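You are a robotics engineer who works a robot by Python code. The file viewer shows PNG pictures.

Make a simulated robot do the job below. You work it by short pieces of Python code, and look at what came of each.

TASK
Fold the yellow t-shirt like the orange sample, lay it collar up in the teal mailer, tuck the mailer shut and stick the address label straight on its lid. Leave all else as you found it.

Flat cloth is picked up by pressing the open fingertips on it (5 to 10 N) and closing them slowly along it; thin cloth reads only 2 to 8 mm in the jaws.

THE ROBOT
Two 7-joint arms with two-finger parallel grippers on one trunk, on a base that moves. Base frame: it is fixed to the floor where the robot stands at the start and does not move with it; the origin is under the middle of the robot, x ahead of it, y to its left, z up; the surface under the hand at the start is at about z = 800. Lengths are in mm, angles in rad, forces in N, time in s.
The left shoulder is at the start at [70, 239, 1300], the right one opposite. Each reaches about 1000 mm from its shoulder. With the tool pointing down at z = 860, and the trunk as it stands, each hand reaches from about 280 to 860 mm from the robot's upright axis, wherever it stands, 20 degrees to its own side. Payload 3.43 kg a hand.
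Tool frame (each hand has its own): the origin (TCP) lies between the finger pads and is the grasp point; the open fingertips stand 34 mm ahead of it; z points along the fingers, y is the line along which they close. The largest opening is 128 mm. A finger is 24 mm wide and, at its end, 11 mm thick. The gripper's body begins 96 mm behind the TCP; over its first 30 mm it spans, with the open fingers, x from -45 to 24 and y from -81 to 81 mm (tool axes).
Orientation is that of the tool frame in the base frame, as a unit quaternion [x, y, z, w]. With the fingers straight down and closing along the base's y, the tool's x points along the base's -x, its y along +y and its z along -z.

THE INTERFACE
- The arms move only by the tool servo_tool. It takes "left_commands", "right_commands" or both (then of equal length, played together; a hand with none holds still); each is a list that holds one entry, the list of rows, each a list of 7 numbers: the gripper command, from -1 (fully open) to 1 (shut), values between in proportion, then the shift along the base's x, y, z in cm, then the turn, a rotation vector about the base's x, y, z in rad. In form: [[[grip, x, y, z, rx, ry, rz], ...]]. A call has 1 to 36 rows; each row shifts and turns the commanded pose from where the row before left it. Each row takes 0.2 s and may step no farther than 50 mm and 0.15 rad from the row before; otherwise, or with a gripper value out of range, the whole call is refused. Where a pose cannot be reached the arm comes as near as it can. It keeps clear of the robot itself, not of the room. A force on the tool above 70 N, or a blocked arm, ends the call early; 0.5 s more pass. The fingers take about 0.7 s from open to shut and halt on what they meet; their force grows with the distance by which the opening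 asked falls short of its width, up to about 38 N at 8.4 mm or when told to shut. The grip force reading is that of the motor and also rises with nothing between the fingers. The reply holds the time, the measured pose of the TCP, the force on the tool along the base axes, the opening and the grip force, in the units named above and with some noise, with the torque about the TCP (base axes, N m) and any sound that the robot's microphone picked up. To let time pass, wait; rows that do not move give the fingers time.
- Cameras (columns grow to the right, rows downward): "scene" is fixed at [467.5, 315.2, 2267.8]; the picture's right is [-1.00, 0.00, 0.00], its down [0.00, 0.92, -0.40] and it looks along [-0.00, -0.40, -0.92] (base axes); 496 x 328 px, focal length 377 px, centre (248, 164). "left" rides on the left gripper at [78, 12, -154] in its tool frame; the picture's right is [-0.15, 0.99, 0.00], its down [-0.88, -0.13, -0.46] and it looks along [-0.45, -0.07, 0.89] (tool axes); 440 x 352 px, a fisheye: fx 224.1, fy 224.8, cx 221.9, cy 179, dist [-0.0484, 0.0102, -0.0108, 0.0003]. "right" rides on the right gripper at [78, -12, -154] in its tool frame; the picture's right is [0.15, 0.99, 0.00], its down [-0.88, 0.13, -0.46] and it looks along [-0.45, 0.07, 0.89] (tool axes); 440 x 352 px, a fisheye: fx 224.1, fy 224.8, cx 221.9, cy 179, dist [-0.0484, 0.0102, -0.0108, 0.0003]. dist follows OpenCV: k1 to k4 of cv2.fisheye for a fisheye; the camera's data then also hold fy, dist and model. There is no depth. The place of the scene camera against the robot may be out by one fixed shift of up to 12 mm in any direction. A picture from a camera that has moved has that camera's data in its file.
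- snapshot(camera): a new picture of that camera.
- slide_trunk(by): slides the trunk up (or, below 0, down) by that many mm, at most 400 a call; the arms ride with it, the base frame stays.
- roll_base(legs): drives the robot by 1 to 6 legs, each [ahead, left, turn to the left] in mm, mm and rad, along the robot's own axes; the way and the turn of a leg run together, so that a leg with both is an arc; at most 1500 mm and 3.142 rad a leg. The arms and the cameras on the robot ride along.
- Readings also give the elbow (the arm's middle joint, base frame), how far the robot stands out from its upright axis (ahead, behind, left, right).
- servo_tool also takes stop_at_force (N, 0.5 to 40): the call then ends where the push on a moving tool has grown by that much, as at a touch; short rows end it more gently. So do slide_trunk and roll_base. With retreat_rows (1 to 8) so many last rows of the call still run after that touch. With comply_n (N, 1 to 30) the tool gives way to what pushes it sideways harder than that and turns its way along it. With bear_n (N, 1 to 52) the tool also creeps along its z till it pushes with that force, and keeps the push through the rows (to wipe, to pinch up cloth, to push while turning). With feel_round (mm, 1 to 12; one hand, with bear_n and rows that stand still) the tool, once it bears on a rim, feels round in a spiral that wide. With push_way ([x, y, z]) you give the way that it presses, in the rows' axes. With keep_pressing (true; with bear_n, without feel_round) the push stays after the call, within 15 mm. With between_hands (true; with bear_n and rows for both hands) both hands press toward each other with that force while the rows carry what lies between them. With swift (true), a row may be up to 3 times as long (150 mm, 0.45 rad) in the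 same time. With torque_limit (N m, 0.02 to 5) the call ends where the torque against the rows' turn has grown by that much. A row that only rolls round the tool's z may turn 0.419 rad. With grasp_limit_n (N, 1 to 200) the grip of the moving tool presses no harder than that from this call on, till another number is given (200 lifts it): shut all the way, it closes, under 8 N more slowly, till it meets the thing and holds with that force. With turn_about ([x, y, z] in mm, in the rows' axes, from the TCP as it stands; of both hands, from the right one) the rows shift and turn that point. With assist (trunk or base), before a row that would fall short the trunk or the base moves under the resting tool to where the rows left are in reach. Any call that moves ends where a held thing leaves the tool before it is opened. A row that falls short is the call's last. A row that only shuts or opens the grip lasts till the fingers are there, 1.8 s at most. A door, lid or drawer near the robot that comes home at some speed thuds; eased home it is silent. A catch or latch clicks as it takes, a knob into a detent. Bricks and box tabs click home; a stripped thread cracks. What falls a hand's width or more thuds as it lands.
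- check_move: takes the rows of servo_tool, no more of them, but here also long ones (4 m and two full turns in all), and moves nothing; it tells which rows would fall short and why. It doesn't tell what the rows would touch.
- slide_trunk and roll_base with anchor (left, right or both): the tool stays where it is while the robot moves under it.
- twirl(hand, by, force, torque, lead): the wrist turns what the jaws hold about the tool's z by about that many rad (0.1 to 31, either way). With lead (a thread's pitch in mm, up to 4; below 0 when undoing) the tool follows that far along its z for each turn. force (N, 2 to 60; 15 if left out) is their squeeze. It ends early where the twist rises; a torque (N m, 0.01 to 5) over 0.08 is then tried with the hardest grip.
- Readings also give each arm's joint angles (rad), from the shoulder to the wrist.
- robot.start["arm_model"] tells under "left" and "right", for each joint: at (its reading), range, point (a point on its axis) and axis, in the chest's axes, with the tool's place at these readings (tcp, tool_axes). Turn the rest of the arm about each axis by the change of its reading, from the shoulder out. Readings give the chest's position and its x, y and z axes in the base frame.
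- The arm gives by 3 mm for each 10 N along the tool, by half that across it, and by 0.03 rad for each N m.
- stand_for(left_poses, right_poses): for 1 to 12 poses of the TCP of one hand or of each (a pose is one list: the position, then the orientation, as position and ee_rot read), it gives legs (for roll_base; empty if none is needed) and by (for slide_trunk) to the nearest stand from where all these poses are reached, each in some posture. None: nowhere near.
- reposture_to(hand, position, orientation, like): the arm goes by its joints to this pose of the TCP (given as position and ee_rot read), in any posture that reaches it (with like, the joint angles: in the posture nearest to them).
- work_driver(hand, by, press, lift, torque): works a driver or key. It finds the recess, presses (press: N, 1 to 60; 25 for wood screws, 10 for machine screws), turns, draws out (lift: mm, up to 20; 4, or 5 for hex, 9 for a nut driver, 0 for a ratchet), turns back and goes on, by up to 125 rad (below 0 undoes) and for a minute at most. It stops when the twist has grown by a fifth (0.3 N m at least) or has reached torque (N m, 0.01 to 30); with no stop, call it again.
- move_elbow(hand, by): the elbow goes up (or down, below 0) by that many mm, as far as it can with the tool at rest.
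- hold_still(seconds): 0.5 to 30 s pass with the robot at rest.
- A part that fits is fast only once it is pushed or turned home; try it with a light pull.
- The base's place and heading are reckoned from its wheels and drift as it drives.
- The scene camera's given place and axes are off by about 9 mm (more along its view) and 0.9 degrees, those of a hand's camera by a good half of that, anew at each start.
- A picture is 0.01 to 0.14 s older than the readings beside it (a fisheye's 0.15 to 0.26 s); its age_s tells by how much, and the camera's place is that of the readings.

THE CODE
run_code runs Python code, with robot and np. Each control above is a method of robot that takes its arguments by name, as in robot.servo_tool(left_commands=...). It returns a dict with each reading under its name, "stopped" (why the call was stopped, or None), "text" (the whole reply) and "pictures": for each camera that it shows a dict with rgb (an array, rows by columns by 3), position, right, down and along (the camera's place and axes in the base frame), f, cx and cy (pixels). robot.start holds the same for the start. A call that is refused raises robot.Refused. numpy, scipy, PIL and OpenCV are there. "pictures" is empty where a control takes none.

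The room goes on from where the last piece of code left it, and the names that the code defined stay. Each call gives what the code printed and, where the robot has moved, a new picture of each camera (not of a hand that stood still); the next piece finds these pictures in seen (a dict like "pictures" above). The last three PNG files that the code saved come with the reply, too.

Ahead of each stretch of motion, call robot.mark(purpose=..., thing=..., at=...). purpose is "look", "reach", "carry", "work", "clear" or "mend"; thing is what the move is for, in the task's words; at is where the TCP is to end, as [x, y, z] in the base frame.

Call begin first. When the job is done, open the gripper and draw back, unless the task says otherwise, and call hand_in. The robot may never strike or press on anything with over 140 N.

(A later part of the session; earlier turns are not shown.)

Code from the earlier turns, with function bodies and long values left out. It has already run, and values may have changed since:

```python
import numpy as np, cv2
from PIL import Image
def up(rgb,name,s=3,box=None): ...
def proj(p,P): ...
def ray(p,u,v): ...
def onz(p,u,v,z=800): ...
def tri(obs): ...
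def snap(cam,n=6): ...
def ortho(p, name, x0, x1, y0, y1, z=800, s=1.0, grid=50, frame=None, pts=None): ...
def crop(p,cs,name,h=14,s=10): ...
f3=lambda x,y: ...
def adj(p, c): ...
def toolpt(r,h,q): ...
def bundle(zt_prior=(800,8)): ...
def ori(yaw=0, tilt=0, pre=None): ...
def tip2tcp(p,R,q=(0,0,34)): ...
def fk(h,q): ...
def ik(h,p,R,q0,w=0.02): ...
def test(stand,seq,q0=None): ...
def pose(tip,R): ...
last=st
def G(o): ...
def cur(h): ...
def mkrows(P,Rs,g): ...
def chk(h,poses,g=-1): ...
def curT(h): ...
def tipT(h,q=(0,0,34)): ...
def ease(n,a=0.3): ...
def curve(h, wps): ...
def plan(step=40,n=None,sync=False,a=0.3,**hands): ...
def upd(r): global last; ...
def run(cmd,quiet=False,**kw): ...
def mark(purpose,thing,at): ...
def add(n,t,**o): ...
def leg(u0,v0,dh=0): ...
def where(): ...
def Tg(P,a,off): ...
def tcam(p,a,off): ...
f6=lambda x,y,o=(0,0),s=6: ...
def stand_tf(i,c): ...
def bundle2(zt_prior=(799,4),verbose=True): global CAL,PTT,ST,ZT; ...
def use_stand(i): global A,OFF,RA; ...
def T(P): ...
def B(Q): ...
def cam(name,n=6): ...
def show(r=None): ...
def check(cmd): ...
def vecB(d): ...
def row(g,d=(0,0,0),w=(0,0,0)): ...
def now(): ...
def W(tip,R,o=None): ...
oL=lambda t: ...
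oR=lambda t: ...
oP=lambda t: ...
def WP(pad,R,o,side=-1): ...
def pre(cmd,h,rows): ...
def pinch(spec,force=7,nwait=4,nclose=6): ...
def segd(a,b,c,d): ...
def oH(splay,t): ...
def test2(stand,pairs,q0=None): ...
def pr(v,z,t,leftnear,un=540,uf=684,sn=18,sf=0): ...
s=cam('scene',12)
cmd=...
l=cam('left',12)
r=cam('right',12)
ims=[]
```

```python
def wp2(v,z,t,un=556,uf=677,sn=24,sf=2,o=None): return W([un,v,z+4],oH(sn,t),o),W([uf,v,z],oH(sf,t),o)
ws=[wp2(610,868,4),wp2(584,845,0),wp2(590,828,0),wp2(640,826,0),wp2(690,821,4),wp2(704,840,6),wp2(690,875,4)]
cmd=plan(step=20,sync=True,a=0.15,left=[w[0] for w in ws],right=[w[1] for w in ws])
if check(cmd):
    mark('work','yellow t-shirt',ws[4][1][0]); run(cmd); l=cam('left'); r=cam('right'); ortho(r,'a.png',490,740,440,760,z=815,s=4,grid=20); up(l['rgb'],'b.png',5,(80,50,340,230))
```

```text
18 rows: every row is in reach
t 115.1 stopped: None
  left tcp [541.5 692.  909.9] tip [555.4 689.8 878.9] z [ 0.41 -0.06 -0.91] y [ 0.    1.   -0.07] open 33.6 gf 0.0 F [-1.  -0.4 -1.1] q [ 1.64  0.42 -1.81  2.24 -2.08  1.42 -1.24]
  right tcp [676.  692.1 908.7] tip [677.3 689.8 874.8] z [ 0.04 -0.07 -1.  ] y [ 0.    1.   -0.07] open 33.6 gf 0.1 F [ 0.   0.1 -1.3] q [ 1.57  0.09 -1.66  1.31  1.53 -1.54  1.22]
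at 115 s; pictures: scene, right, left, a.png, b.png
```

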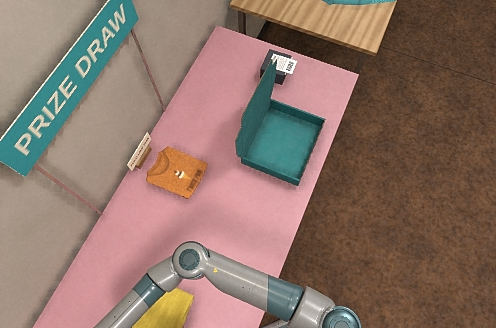

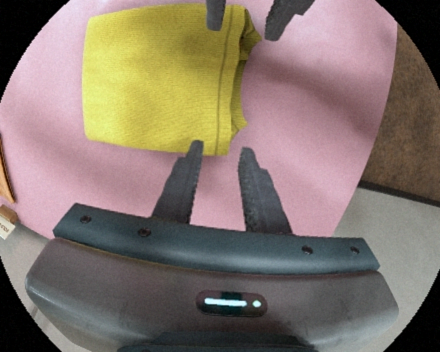

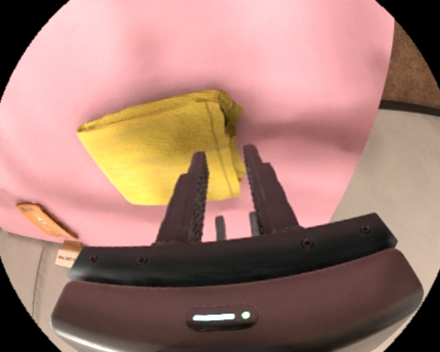

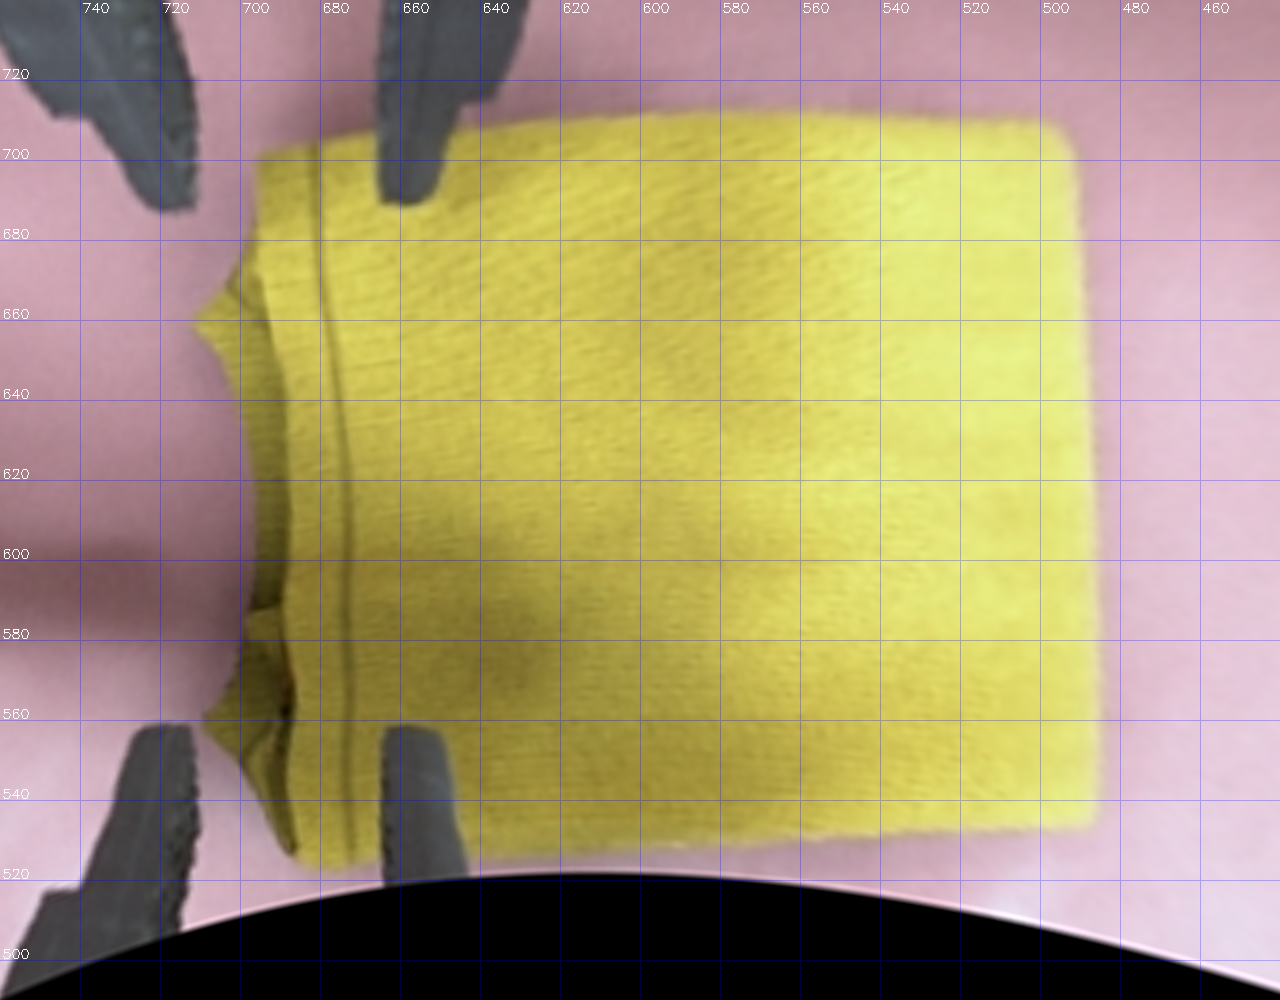

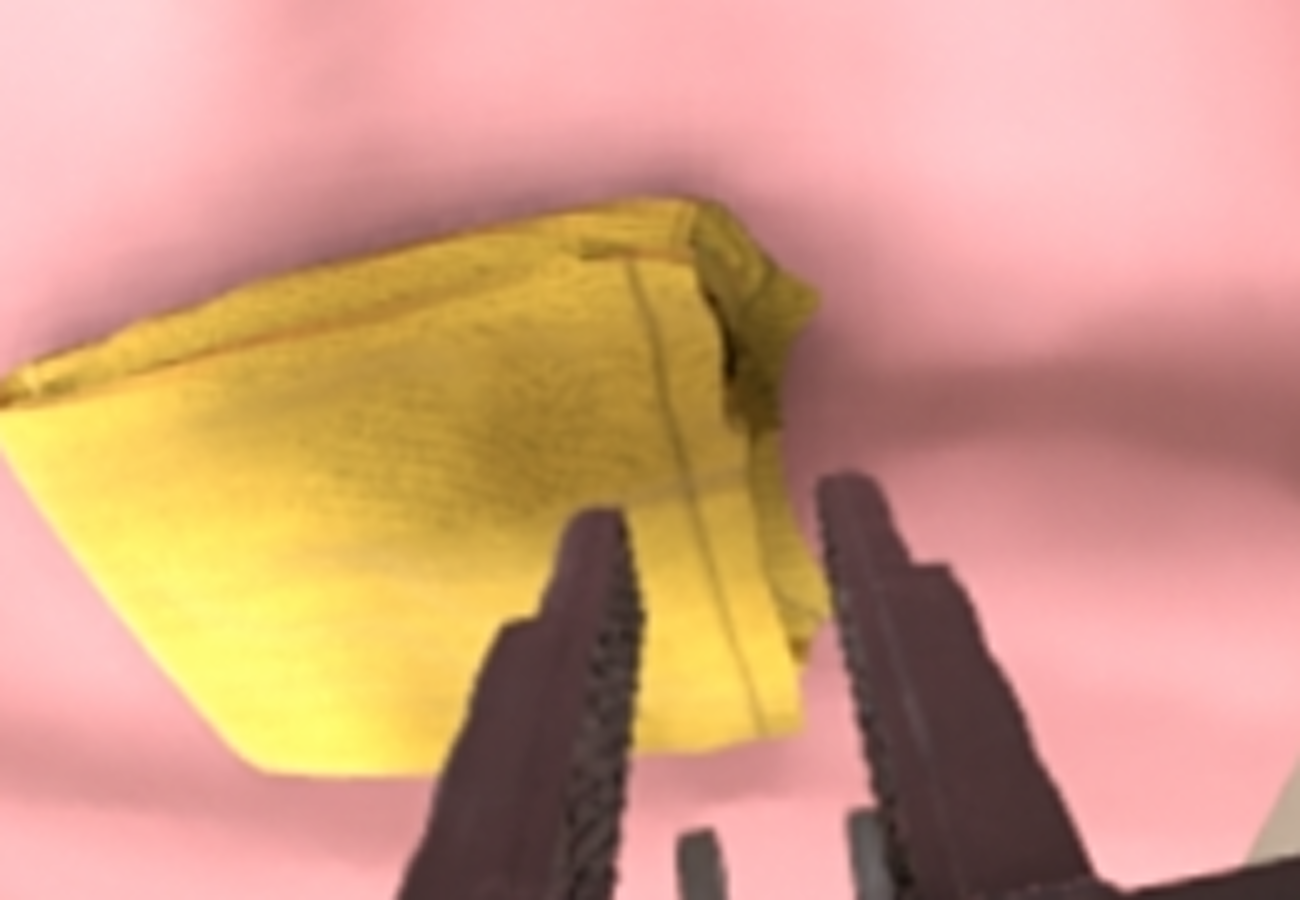

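```python
cmd=plan(step=35,sync=True,left=[W([554,560,872],oH(22,-4)),W([553,492,838],oH(22,-10))],right=[W([690,563,868],oH(6,-4)),W([692,497,835],oH(6,-10))])
if check(cmd):
    mark('reach','yellow t-shirt',[689,490,840]); run(cmd); l=cam('left'); r=cam('right'); s=cam('scene',10)
    ortho(r,'a.png',520,740,420,620,z=810,s=5,grid=20); ortho(l,'b.png',490,690,420,620,z=810,s=5,grid=20); print(l['position'],r['position'])
```

```text
8 rows: every row is in reach
t 118.0 stopped: None
  left tcp [540.9 486.2 869.5] tip [553.7 491.8 838.5] z [ 0.38  0.17 -0.91] y [-0.    0.98  0.18] open 33.6 gf 0.1 F [-0.9 -0.1 -0.5] q [ 1.6  -0.2  -1.82  1.64 -1.89  1.59 -1.3 ]
  right tcp [688.9 491.4 868.9] tip [692.3 497.5 835.6] z [ 0.1   0.18 -0.98] y [-0.    0.98  0.18] open 33.6 gf 0.1 F [-0.9  0.9 -0.1] q [ 1.47  0.62 -1.59  1.62  1.49 -1.28  1.01]
[412.664 473.727 983.28 ] [ 600.126  454.161 1012.412]
at 118 s; pictures: scene, right, left, a.png, b.png
```

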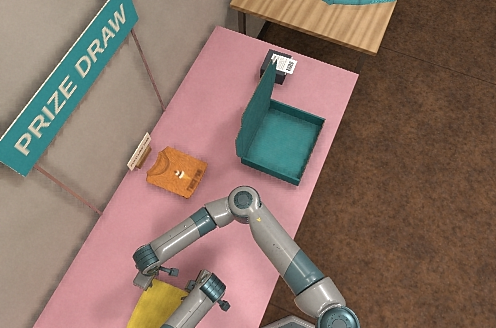

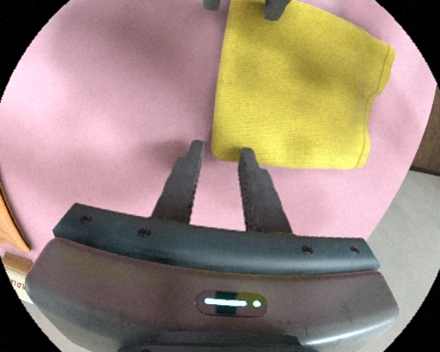

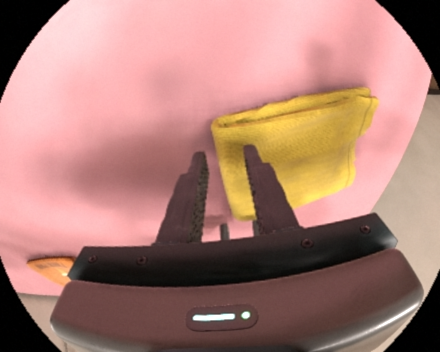

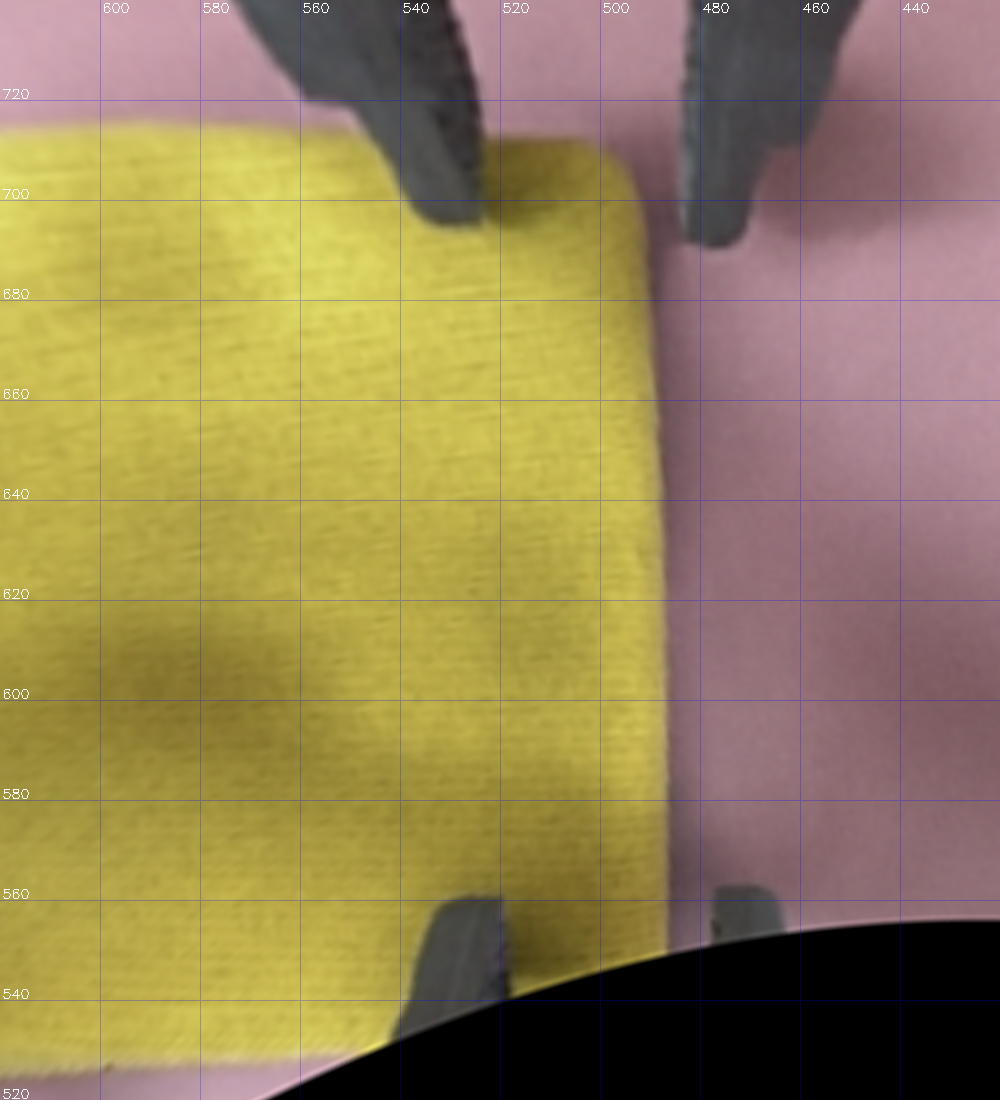

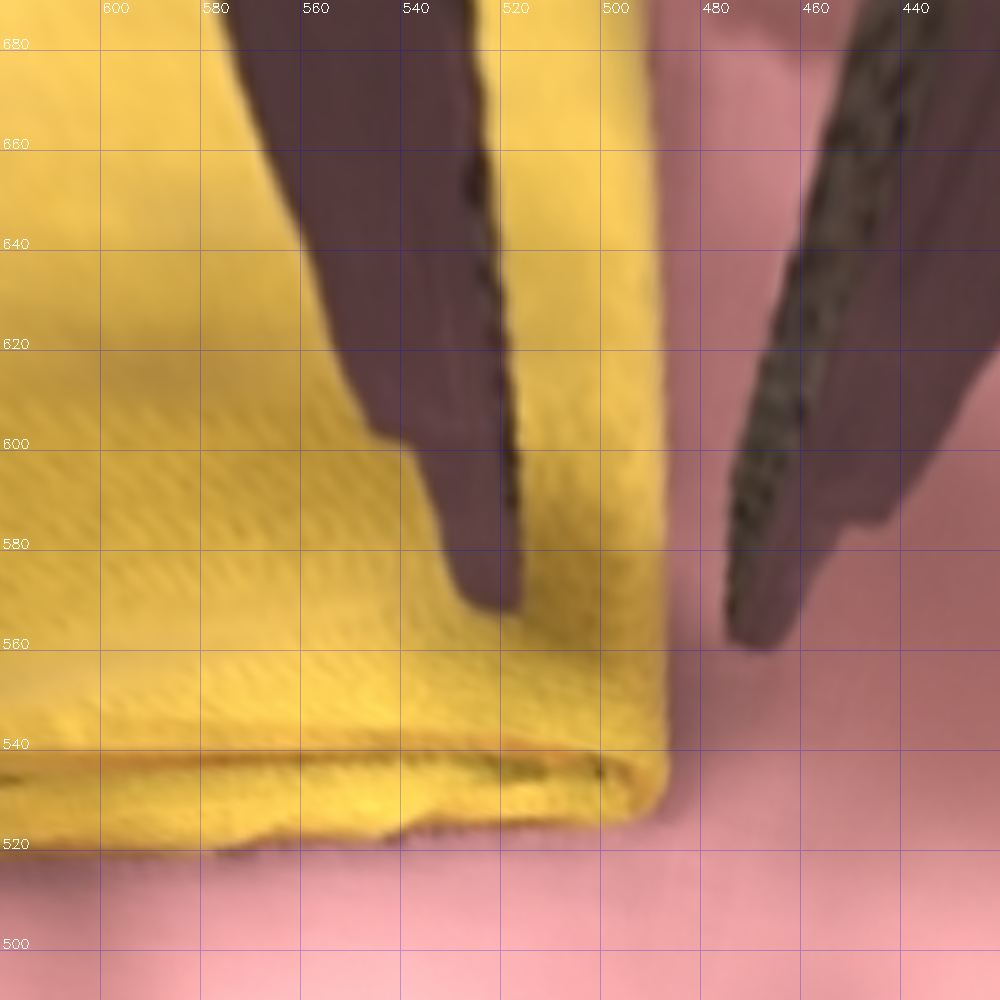

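```python
run(plan(step=15,sync=True,left=[W([554,495.5,819],oH(22,-10))],right=[W([691,500,816],oH(6,-10))]),quiet=True)
pinch({'left':([554,495.5,811],[0,13.5,1.5]),'right':([691,500,808],[0,13.5,1.5])},force=7,nwait=4,nclose=7)
l=cam('left'); r=cam('right'); up(l['rgb'],'a.png',7,(160,80,340,220)); up(r['rgb'],'b.png',5,(160,0,400,200))
```

```text
t 127.3 stopped: None
  left tcp [542.9 503.8 840.9] tip [555.8 509.2 809.9] z [ 0.38  0.16 -0.91] y [0.   0.98 0.17] open 8.4 gf 12.3 F [-1.1 -1.9  7.5] q [ 1.57 -0.17 -1.87  1.67 -1.94  1.55 -1.29]
  right tcp [687.4 508.3 841.8] tip [691.1 514.1 808.5] z [ 0.11  0.17 -0.98] y [0.   0.99 0.17] open 7.0 gf 10.9 F [-0.3 -0.9  6.6] q [ 1.43  0.58 -1.6   1.6   1.44 -1.26  1.04]
at 127 s; pictures: scene, right, left, a.png, b.png
```

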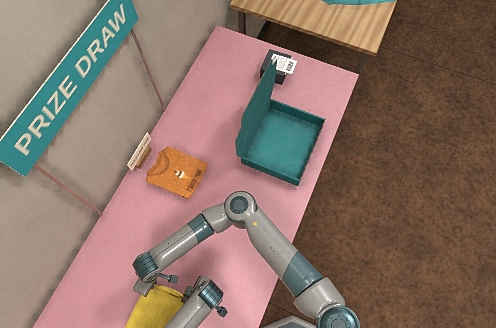

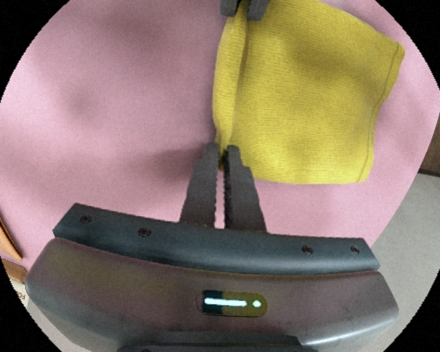

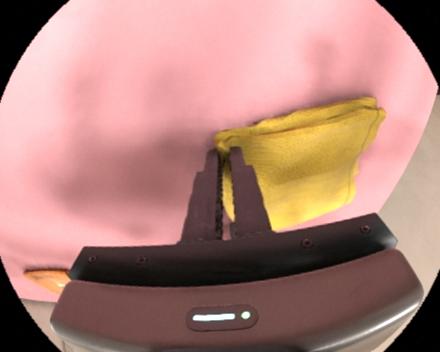

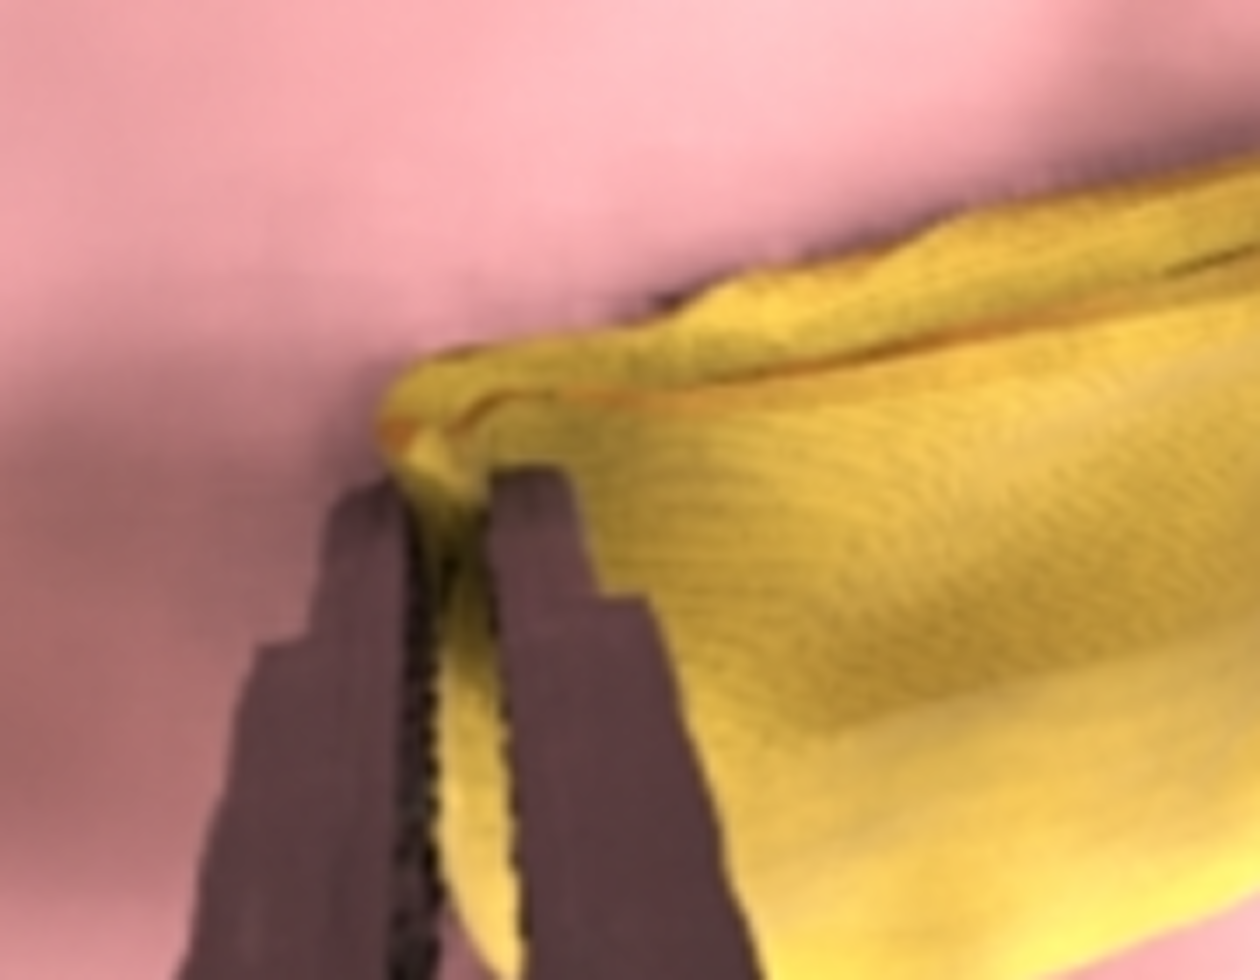

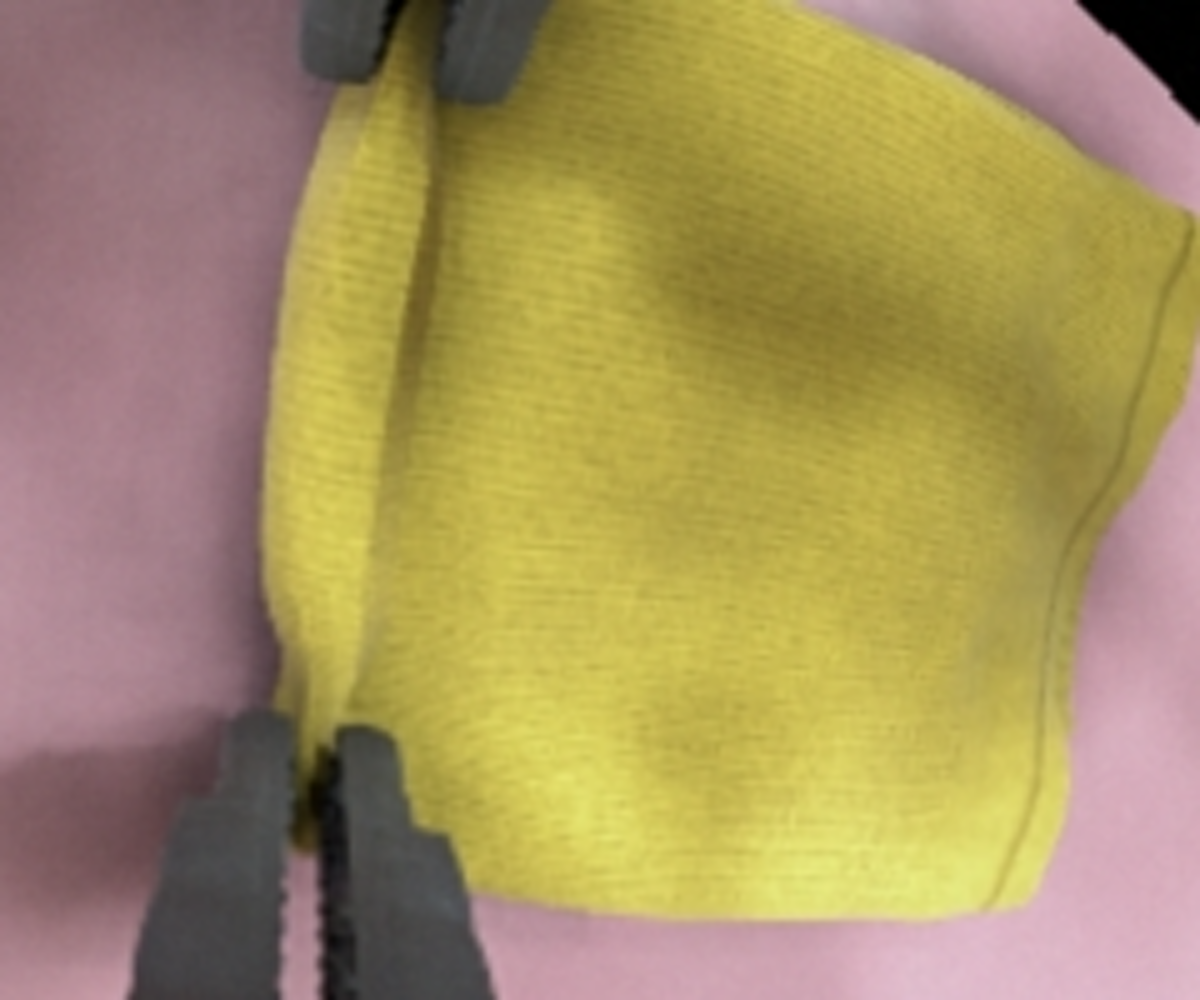

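```python
cmd=plan(step=20,sync=True,left=[W([548,522,860],oH(22,-7)),W([500,532,950],oH(22,0))],right=[W([683,525,858],oH(6,-7)),W([635,532,948],oH(6,0))])
pre(cmd,'left',[row(1)]); pre(cmd,'right',[row(1)])
if check(cmd):
    mark('carry','yellow t-shirt',[515,-140,850]); r0_=run(cmd)
    if min(last['left_opening'],last['right_opening'])>1.5:
        upd(robot.slide_trunk(by=135)); show(); where()
    l=cam('left'); r=cam('right'); up(l['rgb'],'a.png',4,(100,20,360,250)); up(r['rgb'],'b.png',4,(100,0,360,230))
```

```text
12 rows: every row is in reach
t 130.2 stopped: None
  left tcp [488.  532.7 978.3] tip [500.6 532.9 946.7] z [ 0.37  0.01 -0.93] y [-0.    1.    0.01] open 7.0 gf 7.5 F [-0.4 -0.3 -1.5] q [ 1.74 -0.02 -1.64  2.01 -1.79  1.61 -1.11]
  right tcp [631.5 532.2 979.1] tip [635.  532.2 945.3] z [ 0.1  -0.   -0.99] y [0. 1. 0.] open 6.5 gf 7.4 F [ 0.2 -0.1 -1.4] q [ 1.66  0.53 -1.57  1.8   1.56 -1.57  1.27]
t 132.7 stopped: None
  left tcp [ 488.   532.4 1113.2] tip [ 500.6  532.6 1081.6] z [ 0.37  0.01 -0.93] y [-0.    1.    0.01] open 7.0 gf 7.4 F [-0.4  0.1 -1.2] q [ 1.74 -0.02 -1.63  2.01 -1.79  1.61 -1.11]
  right tcp [ 632.3  532.3 1113.2] tip [ 635.8  532.3 1079.4] z [ 0.1  -0.   -0.99] y [ 0.  1. -0.] open 6.5 gf 7.7 F [-0.9  0.7 -1.2] q [ 1.67  0.52 -1.59  1.8   1.56 -1.56  1.27]
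base [ 15.2 646.7   0. ] dh -0.003 chest [  23.  646. 1304.]
at 134 s; pictures: scene, right, left, a.png, b.png
```

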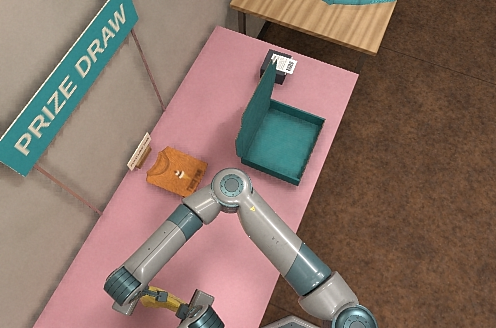

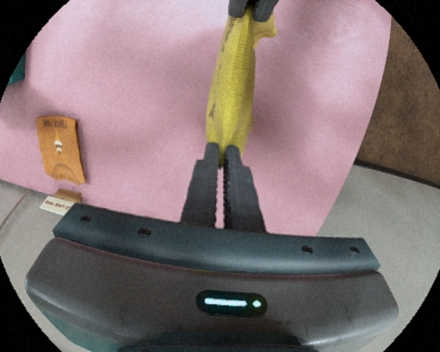

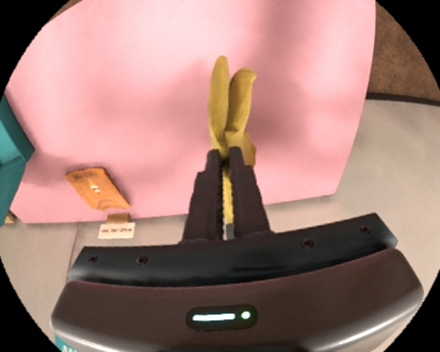

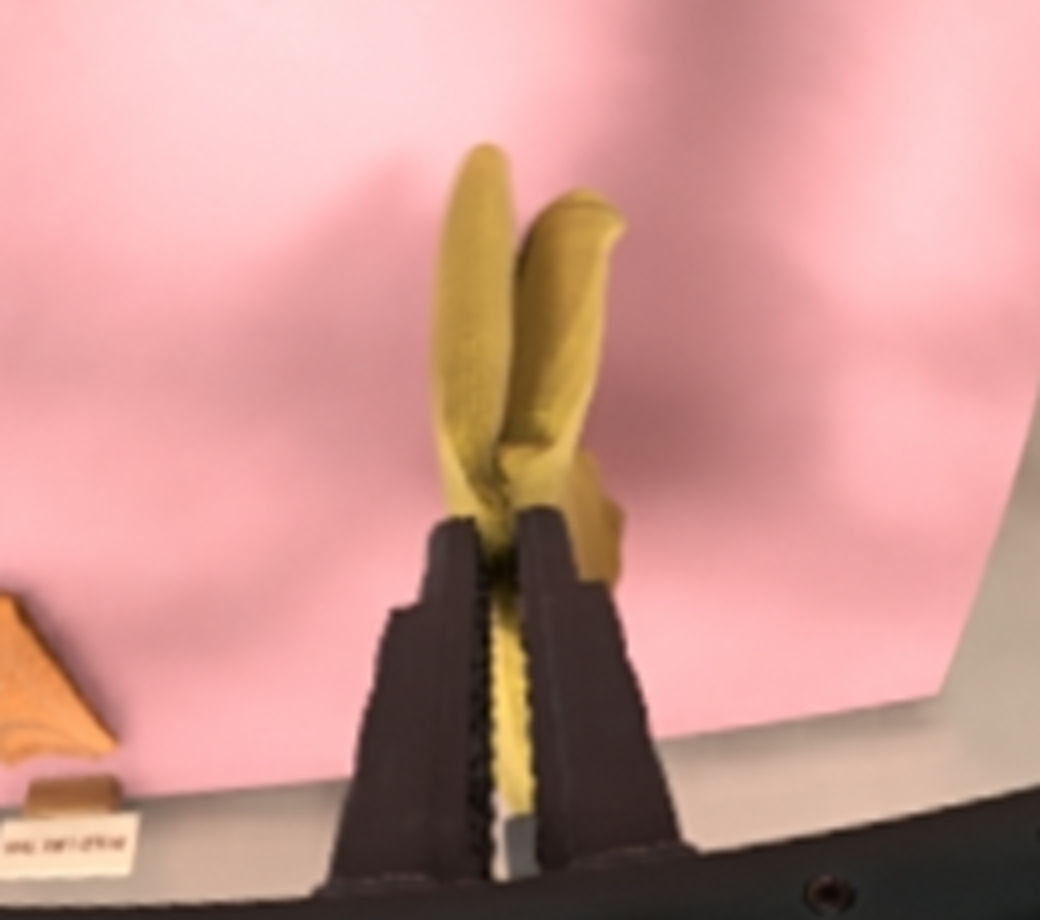

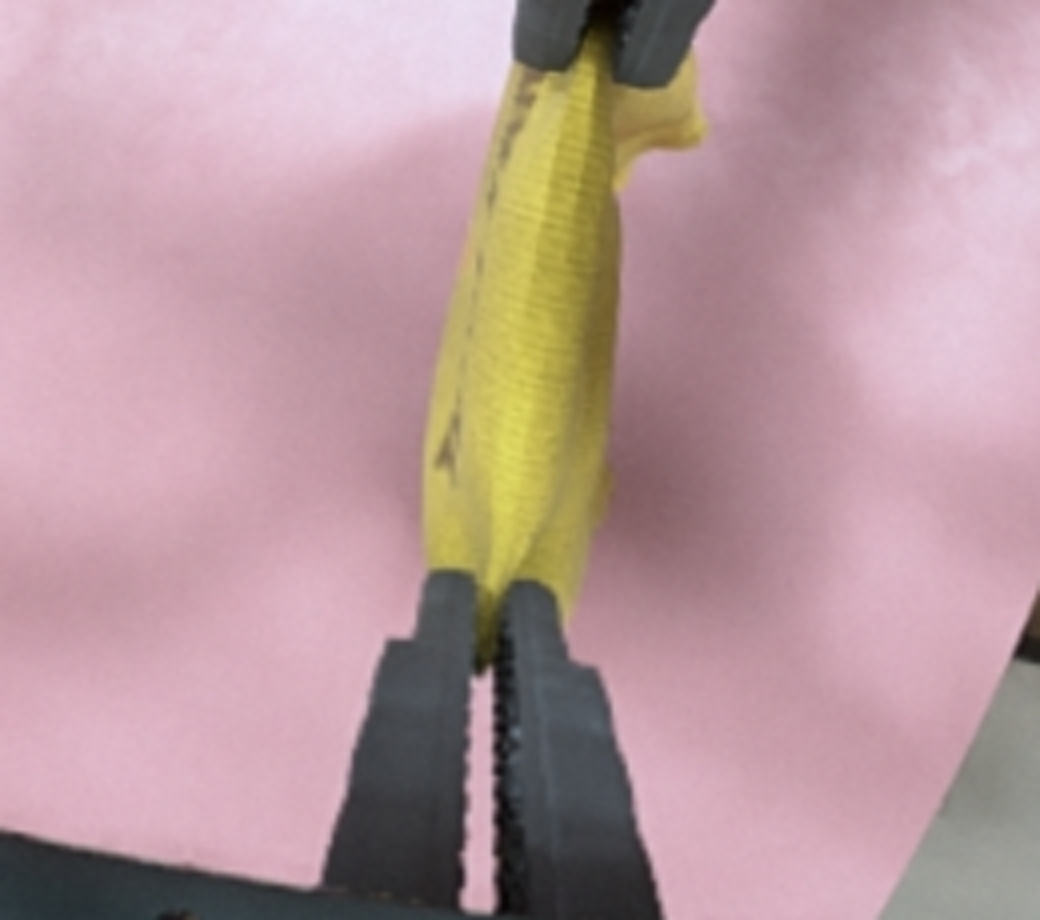

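```python
lg=leg(-125,-222); print(lg)
upd(robot.roll_base(legs=[lg])); show(); where()
l=cam('left',8); r=cam('right',8); s=cam('scene',8); up(l['rgb'],'a.png',3); up(r['rgb'],'b.png',3); up(s['rgb'],'c.png',6,(200,20,400,220))
```

```text
[-138.87599836642582, -868.9217080469051, 0.0030111479331890734]
t 142.7 stopped: None
  left tcp [ 356.8 -322.7 1113.9] tip [ 369.4 -322.7 1082.3] z [ 0.37 -0.   -0.93] y [-0.01  1.   -0.  ] open 7.0 gf 7.2 F [-0.4  0.1 -1.2] q [ 1.74 -0.01 -1.63  2.02 -1.79  1.61 -1.11]
  right tcp [ 500.8 -322.5 1114. ] tip [ 504.3 -322.5 1080.2] z [ 0.1  -0.   -0.99] y [-0.  1. -0.] open 6.5 gf 7.3 F [-0.8  0.1 -0.1] q [ 1.67  0.52 -1.58  1.8   1.56 -1.56  1.28]
base [-114.4 -213.4    0. ] dh 0.008 chest [-109. -212. 1304.]
at 144 s; pictures: scene, right, left, a.png, b.png, c.png
```

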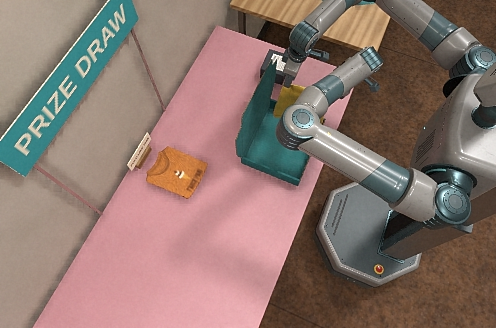

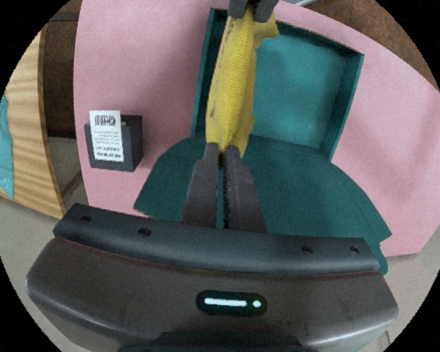

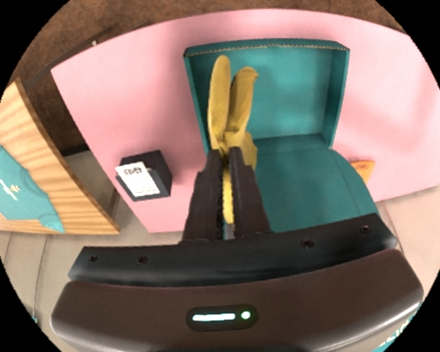

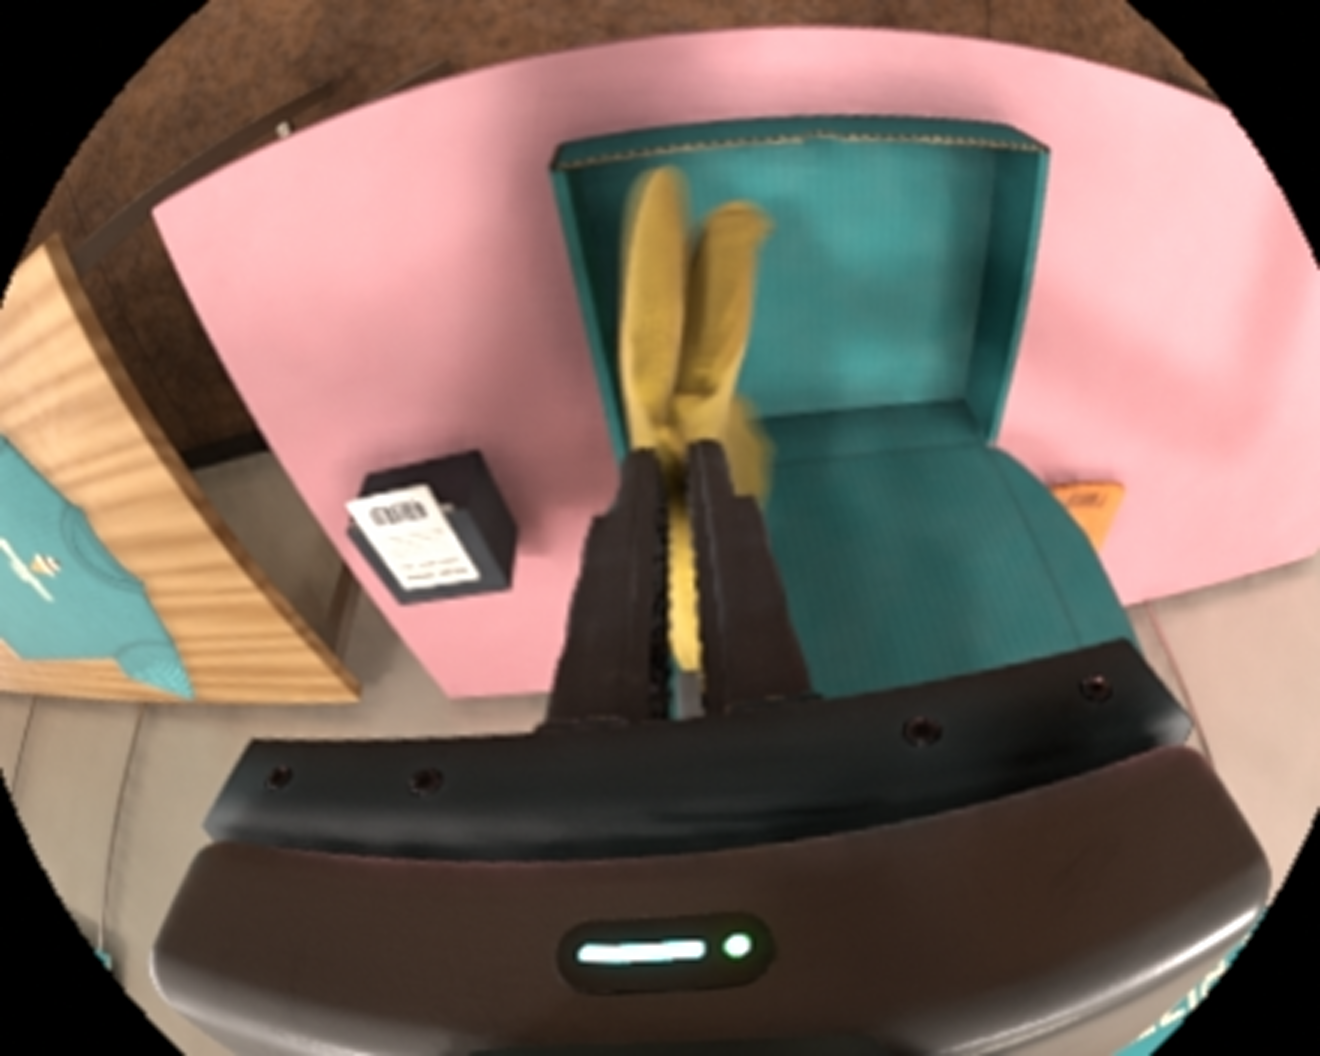

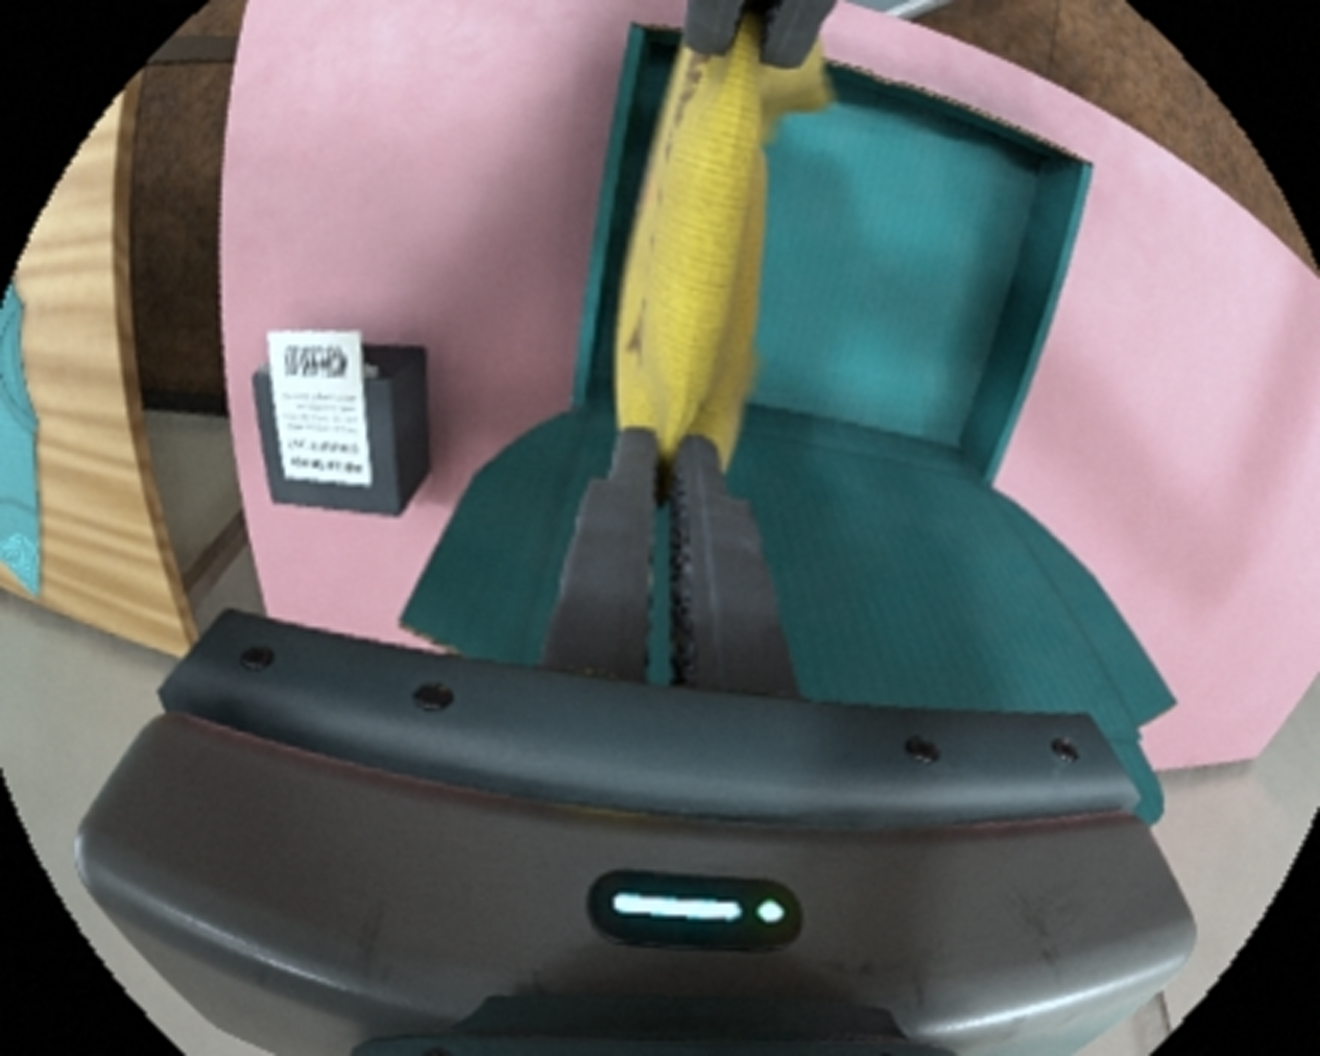

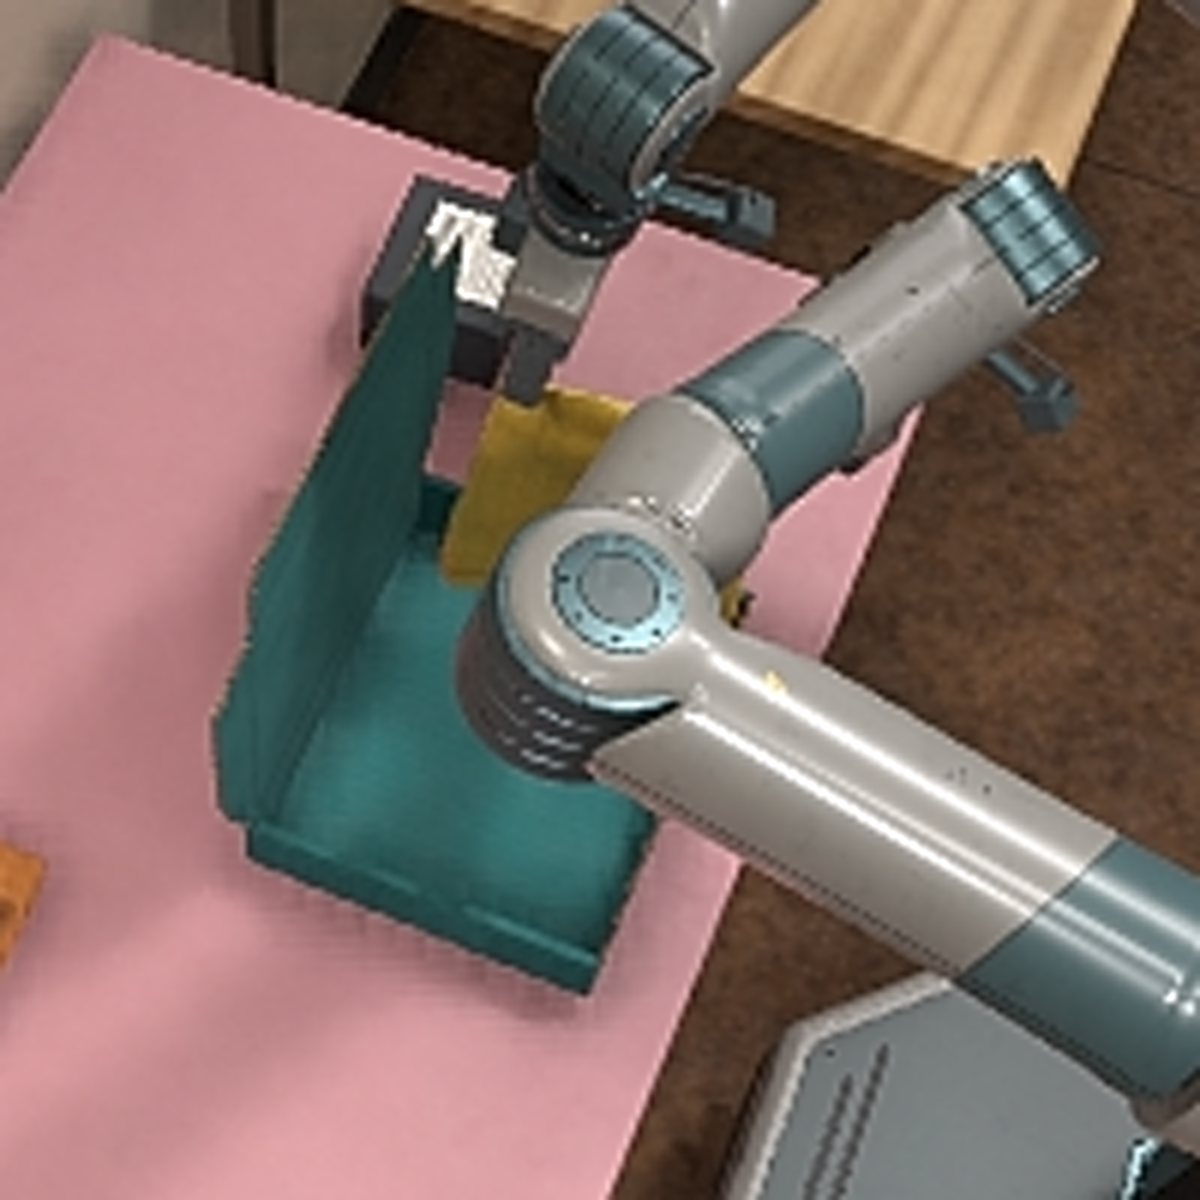

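```python
l=cam('left',10); r=cam('right',10); L5=l['raw']; R5=r['raw']
cl=[f3(1049,151),f3(551,166),f3(1012,126),f3(562,146),f3(152,210),f3(449,696),f3(347,503),f3(428,484),f3(481,579),f3(405,590),f3(480,450),f3(510,590),f3(400,604),f3(519,528),f3(966,401),f3(996,447),f3(1038,153),f3(563,167),f3(1126,483),f3(988,443)]
crop(L5,cl,'a.png')
cr=[f3(1092,164),f3(631,22),f3(268,331),f3(360,331),f3(371,486),f3(281,478),f3(426,346),f3(401,515),f3(271,504),f3(431,466),f3(399,624),f3(1177,706),f3(1137,728),f3(956,446),f3(992,487),f3(1081,162),f3(644,25),f3(476,472),f3(1092,574),f3(573,408)]
crop(R5,cr,'b.png')
```

```text
at 144 s; pictures: a.png, b.png
```

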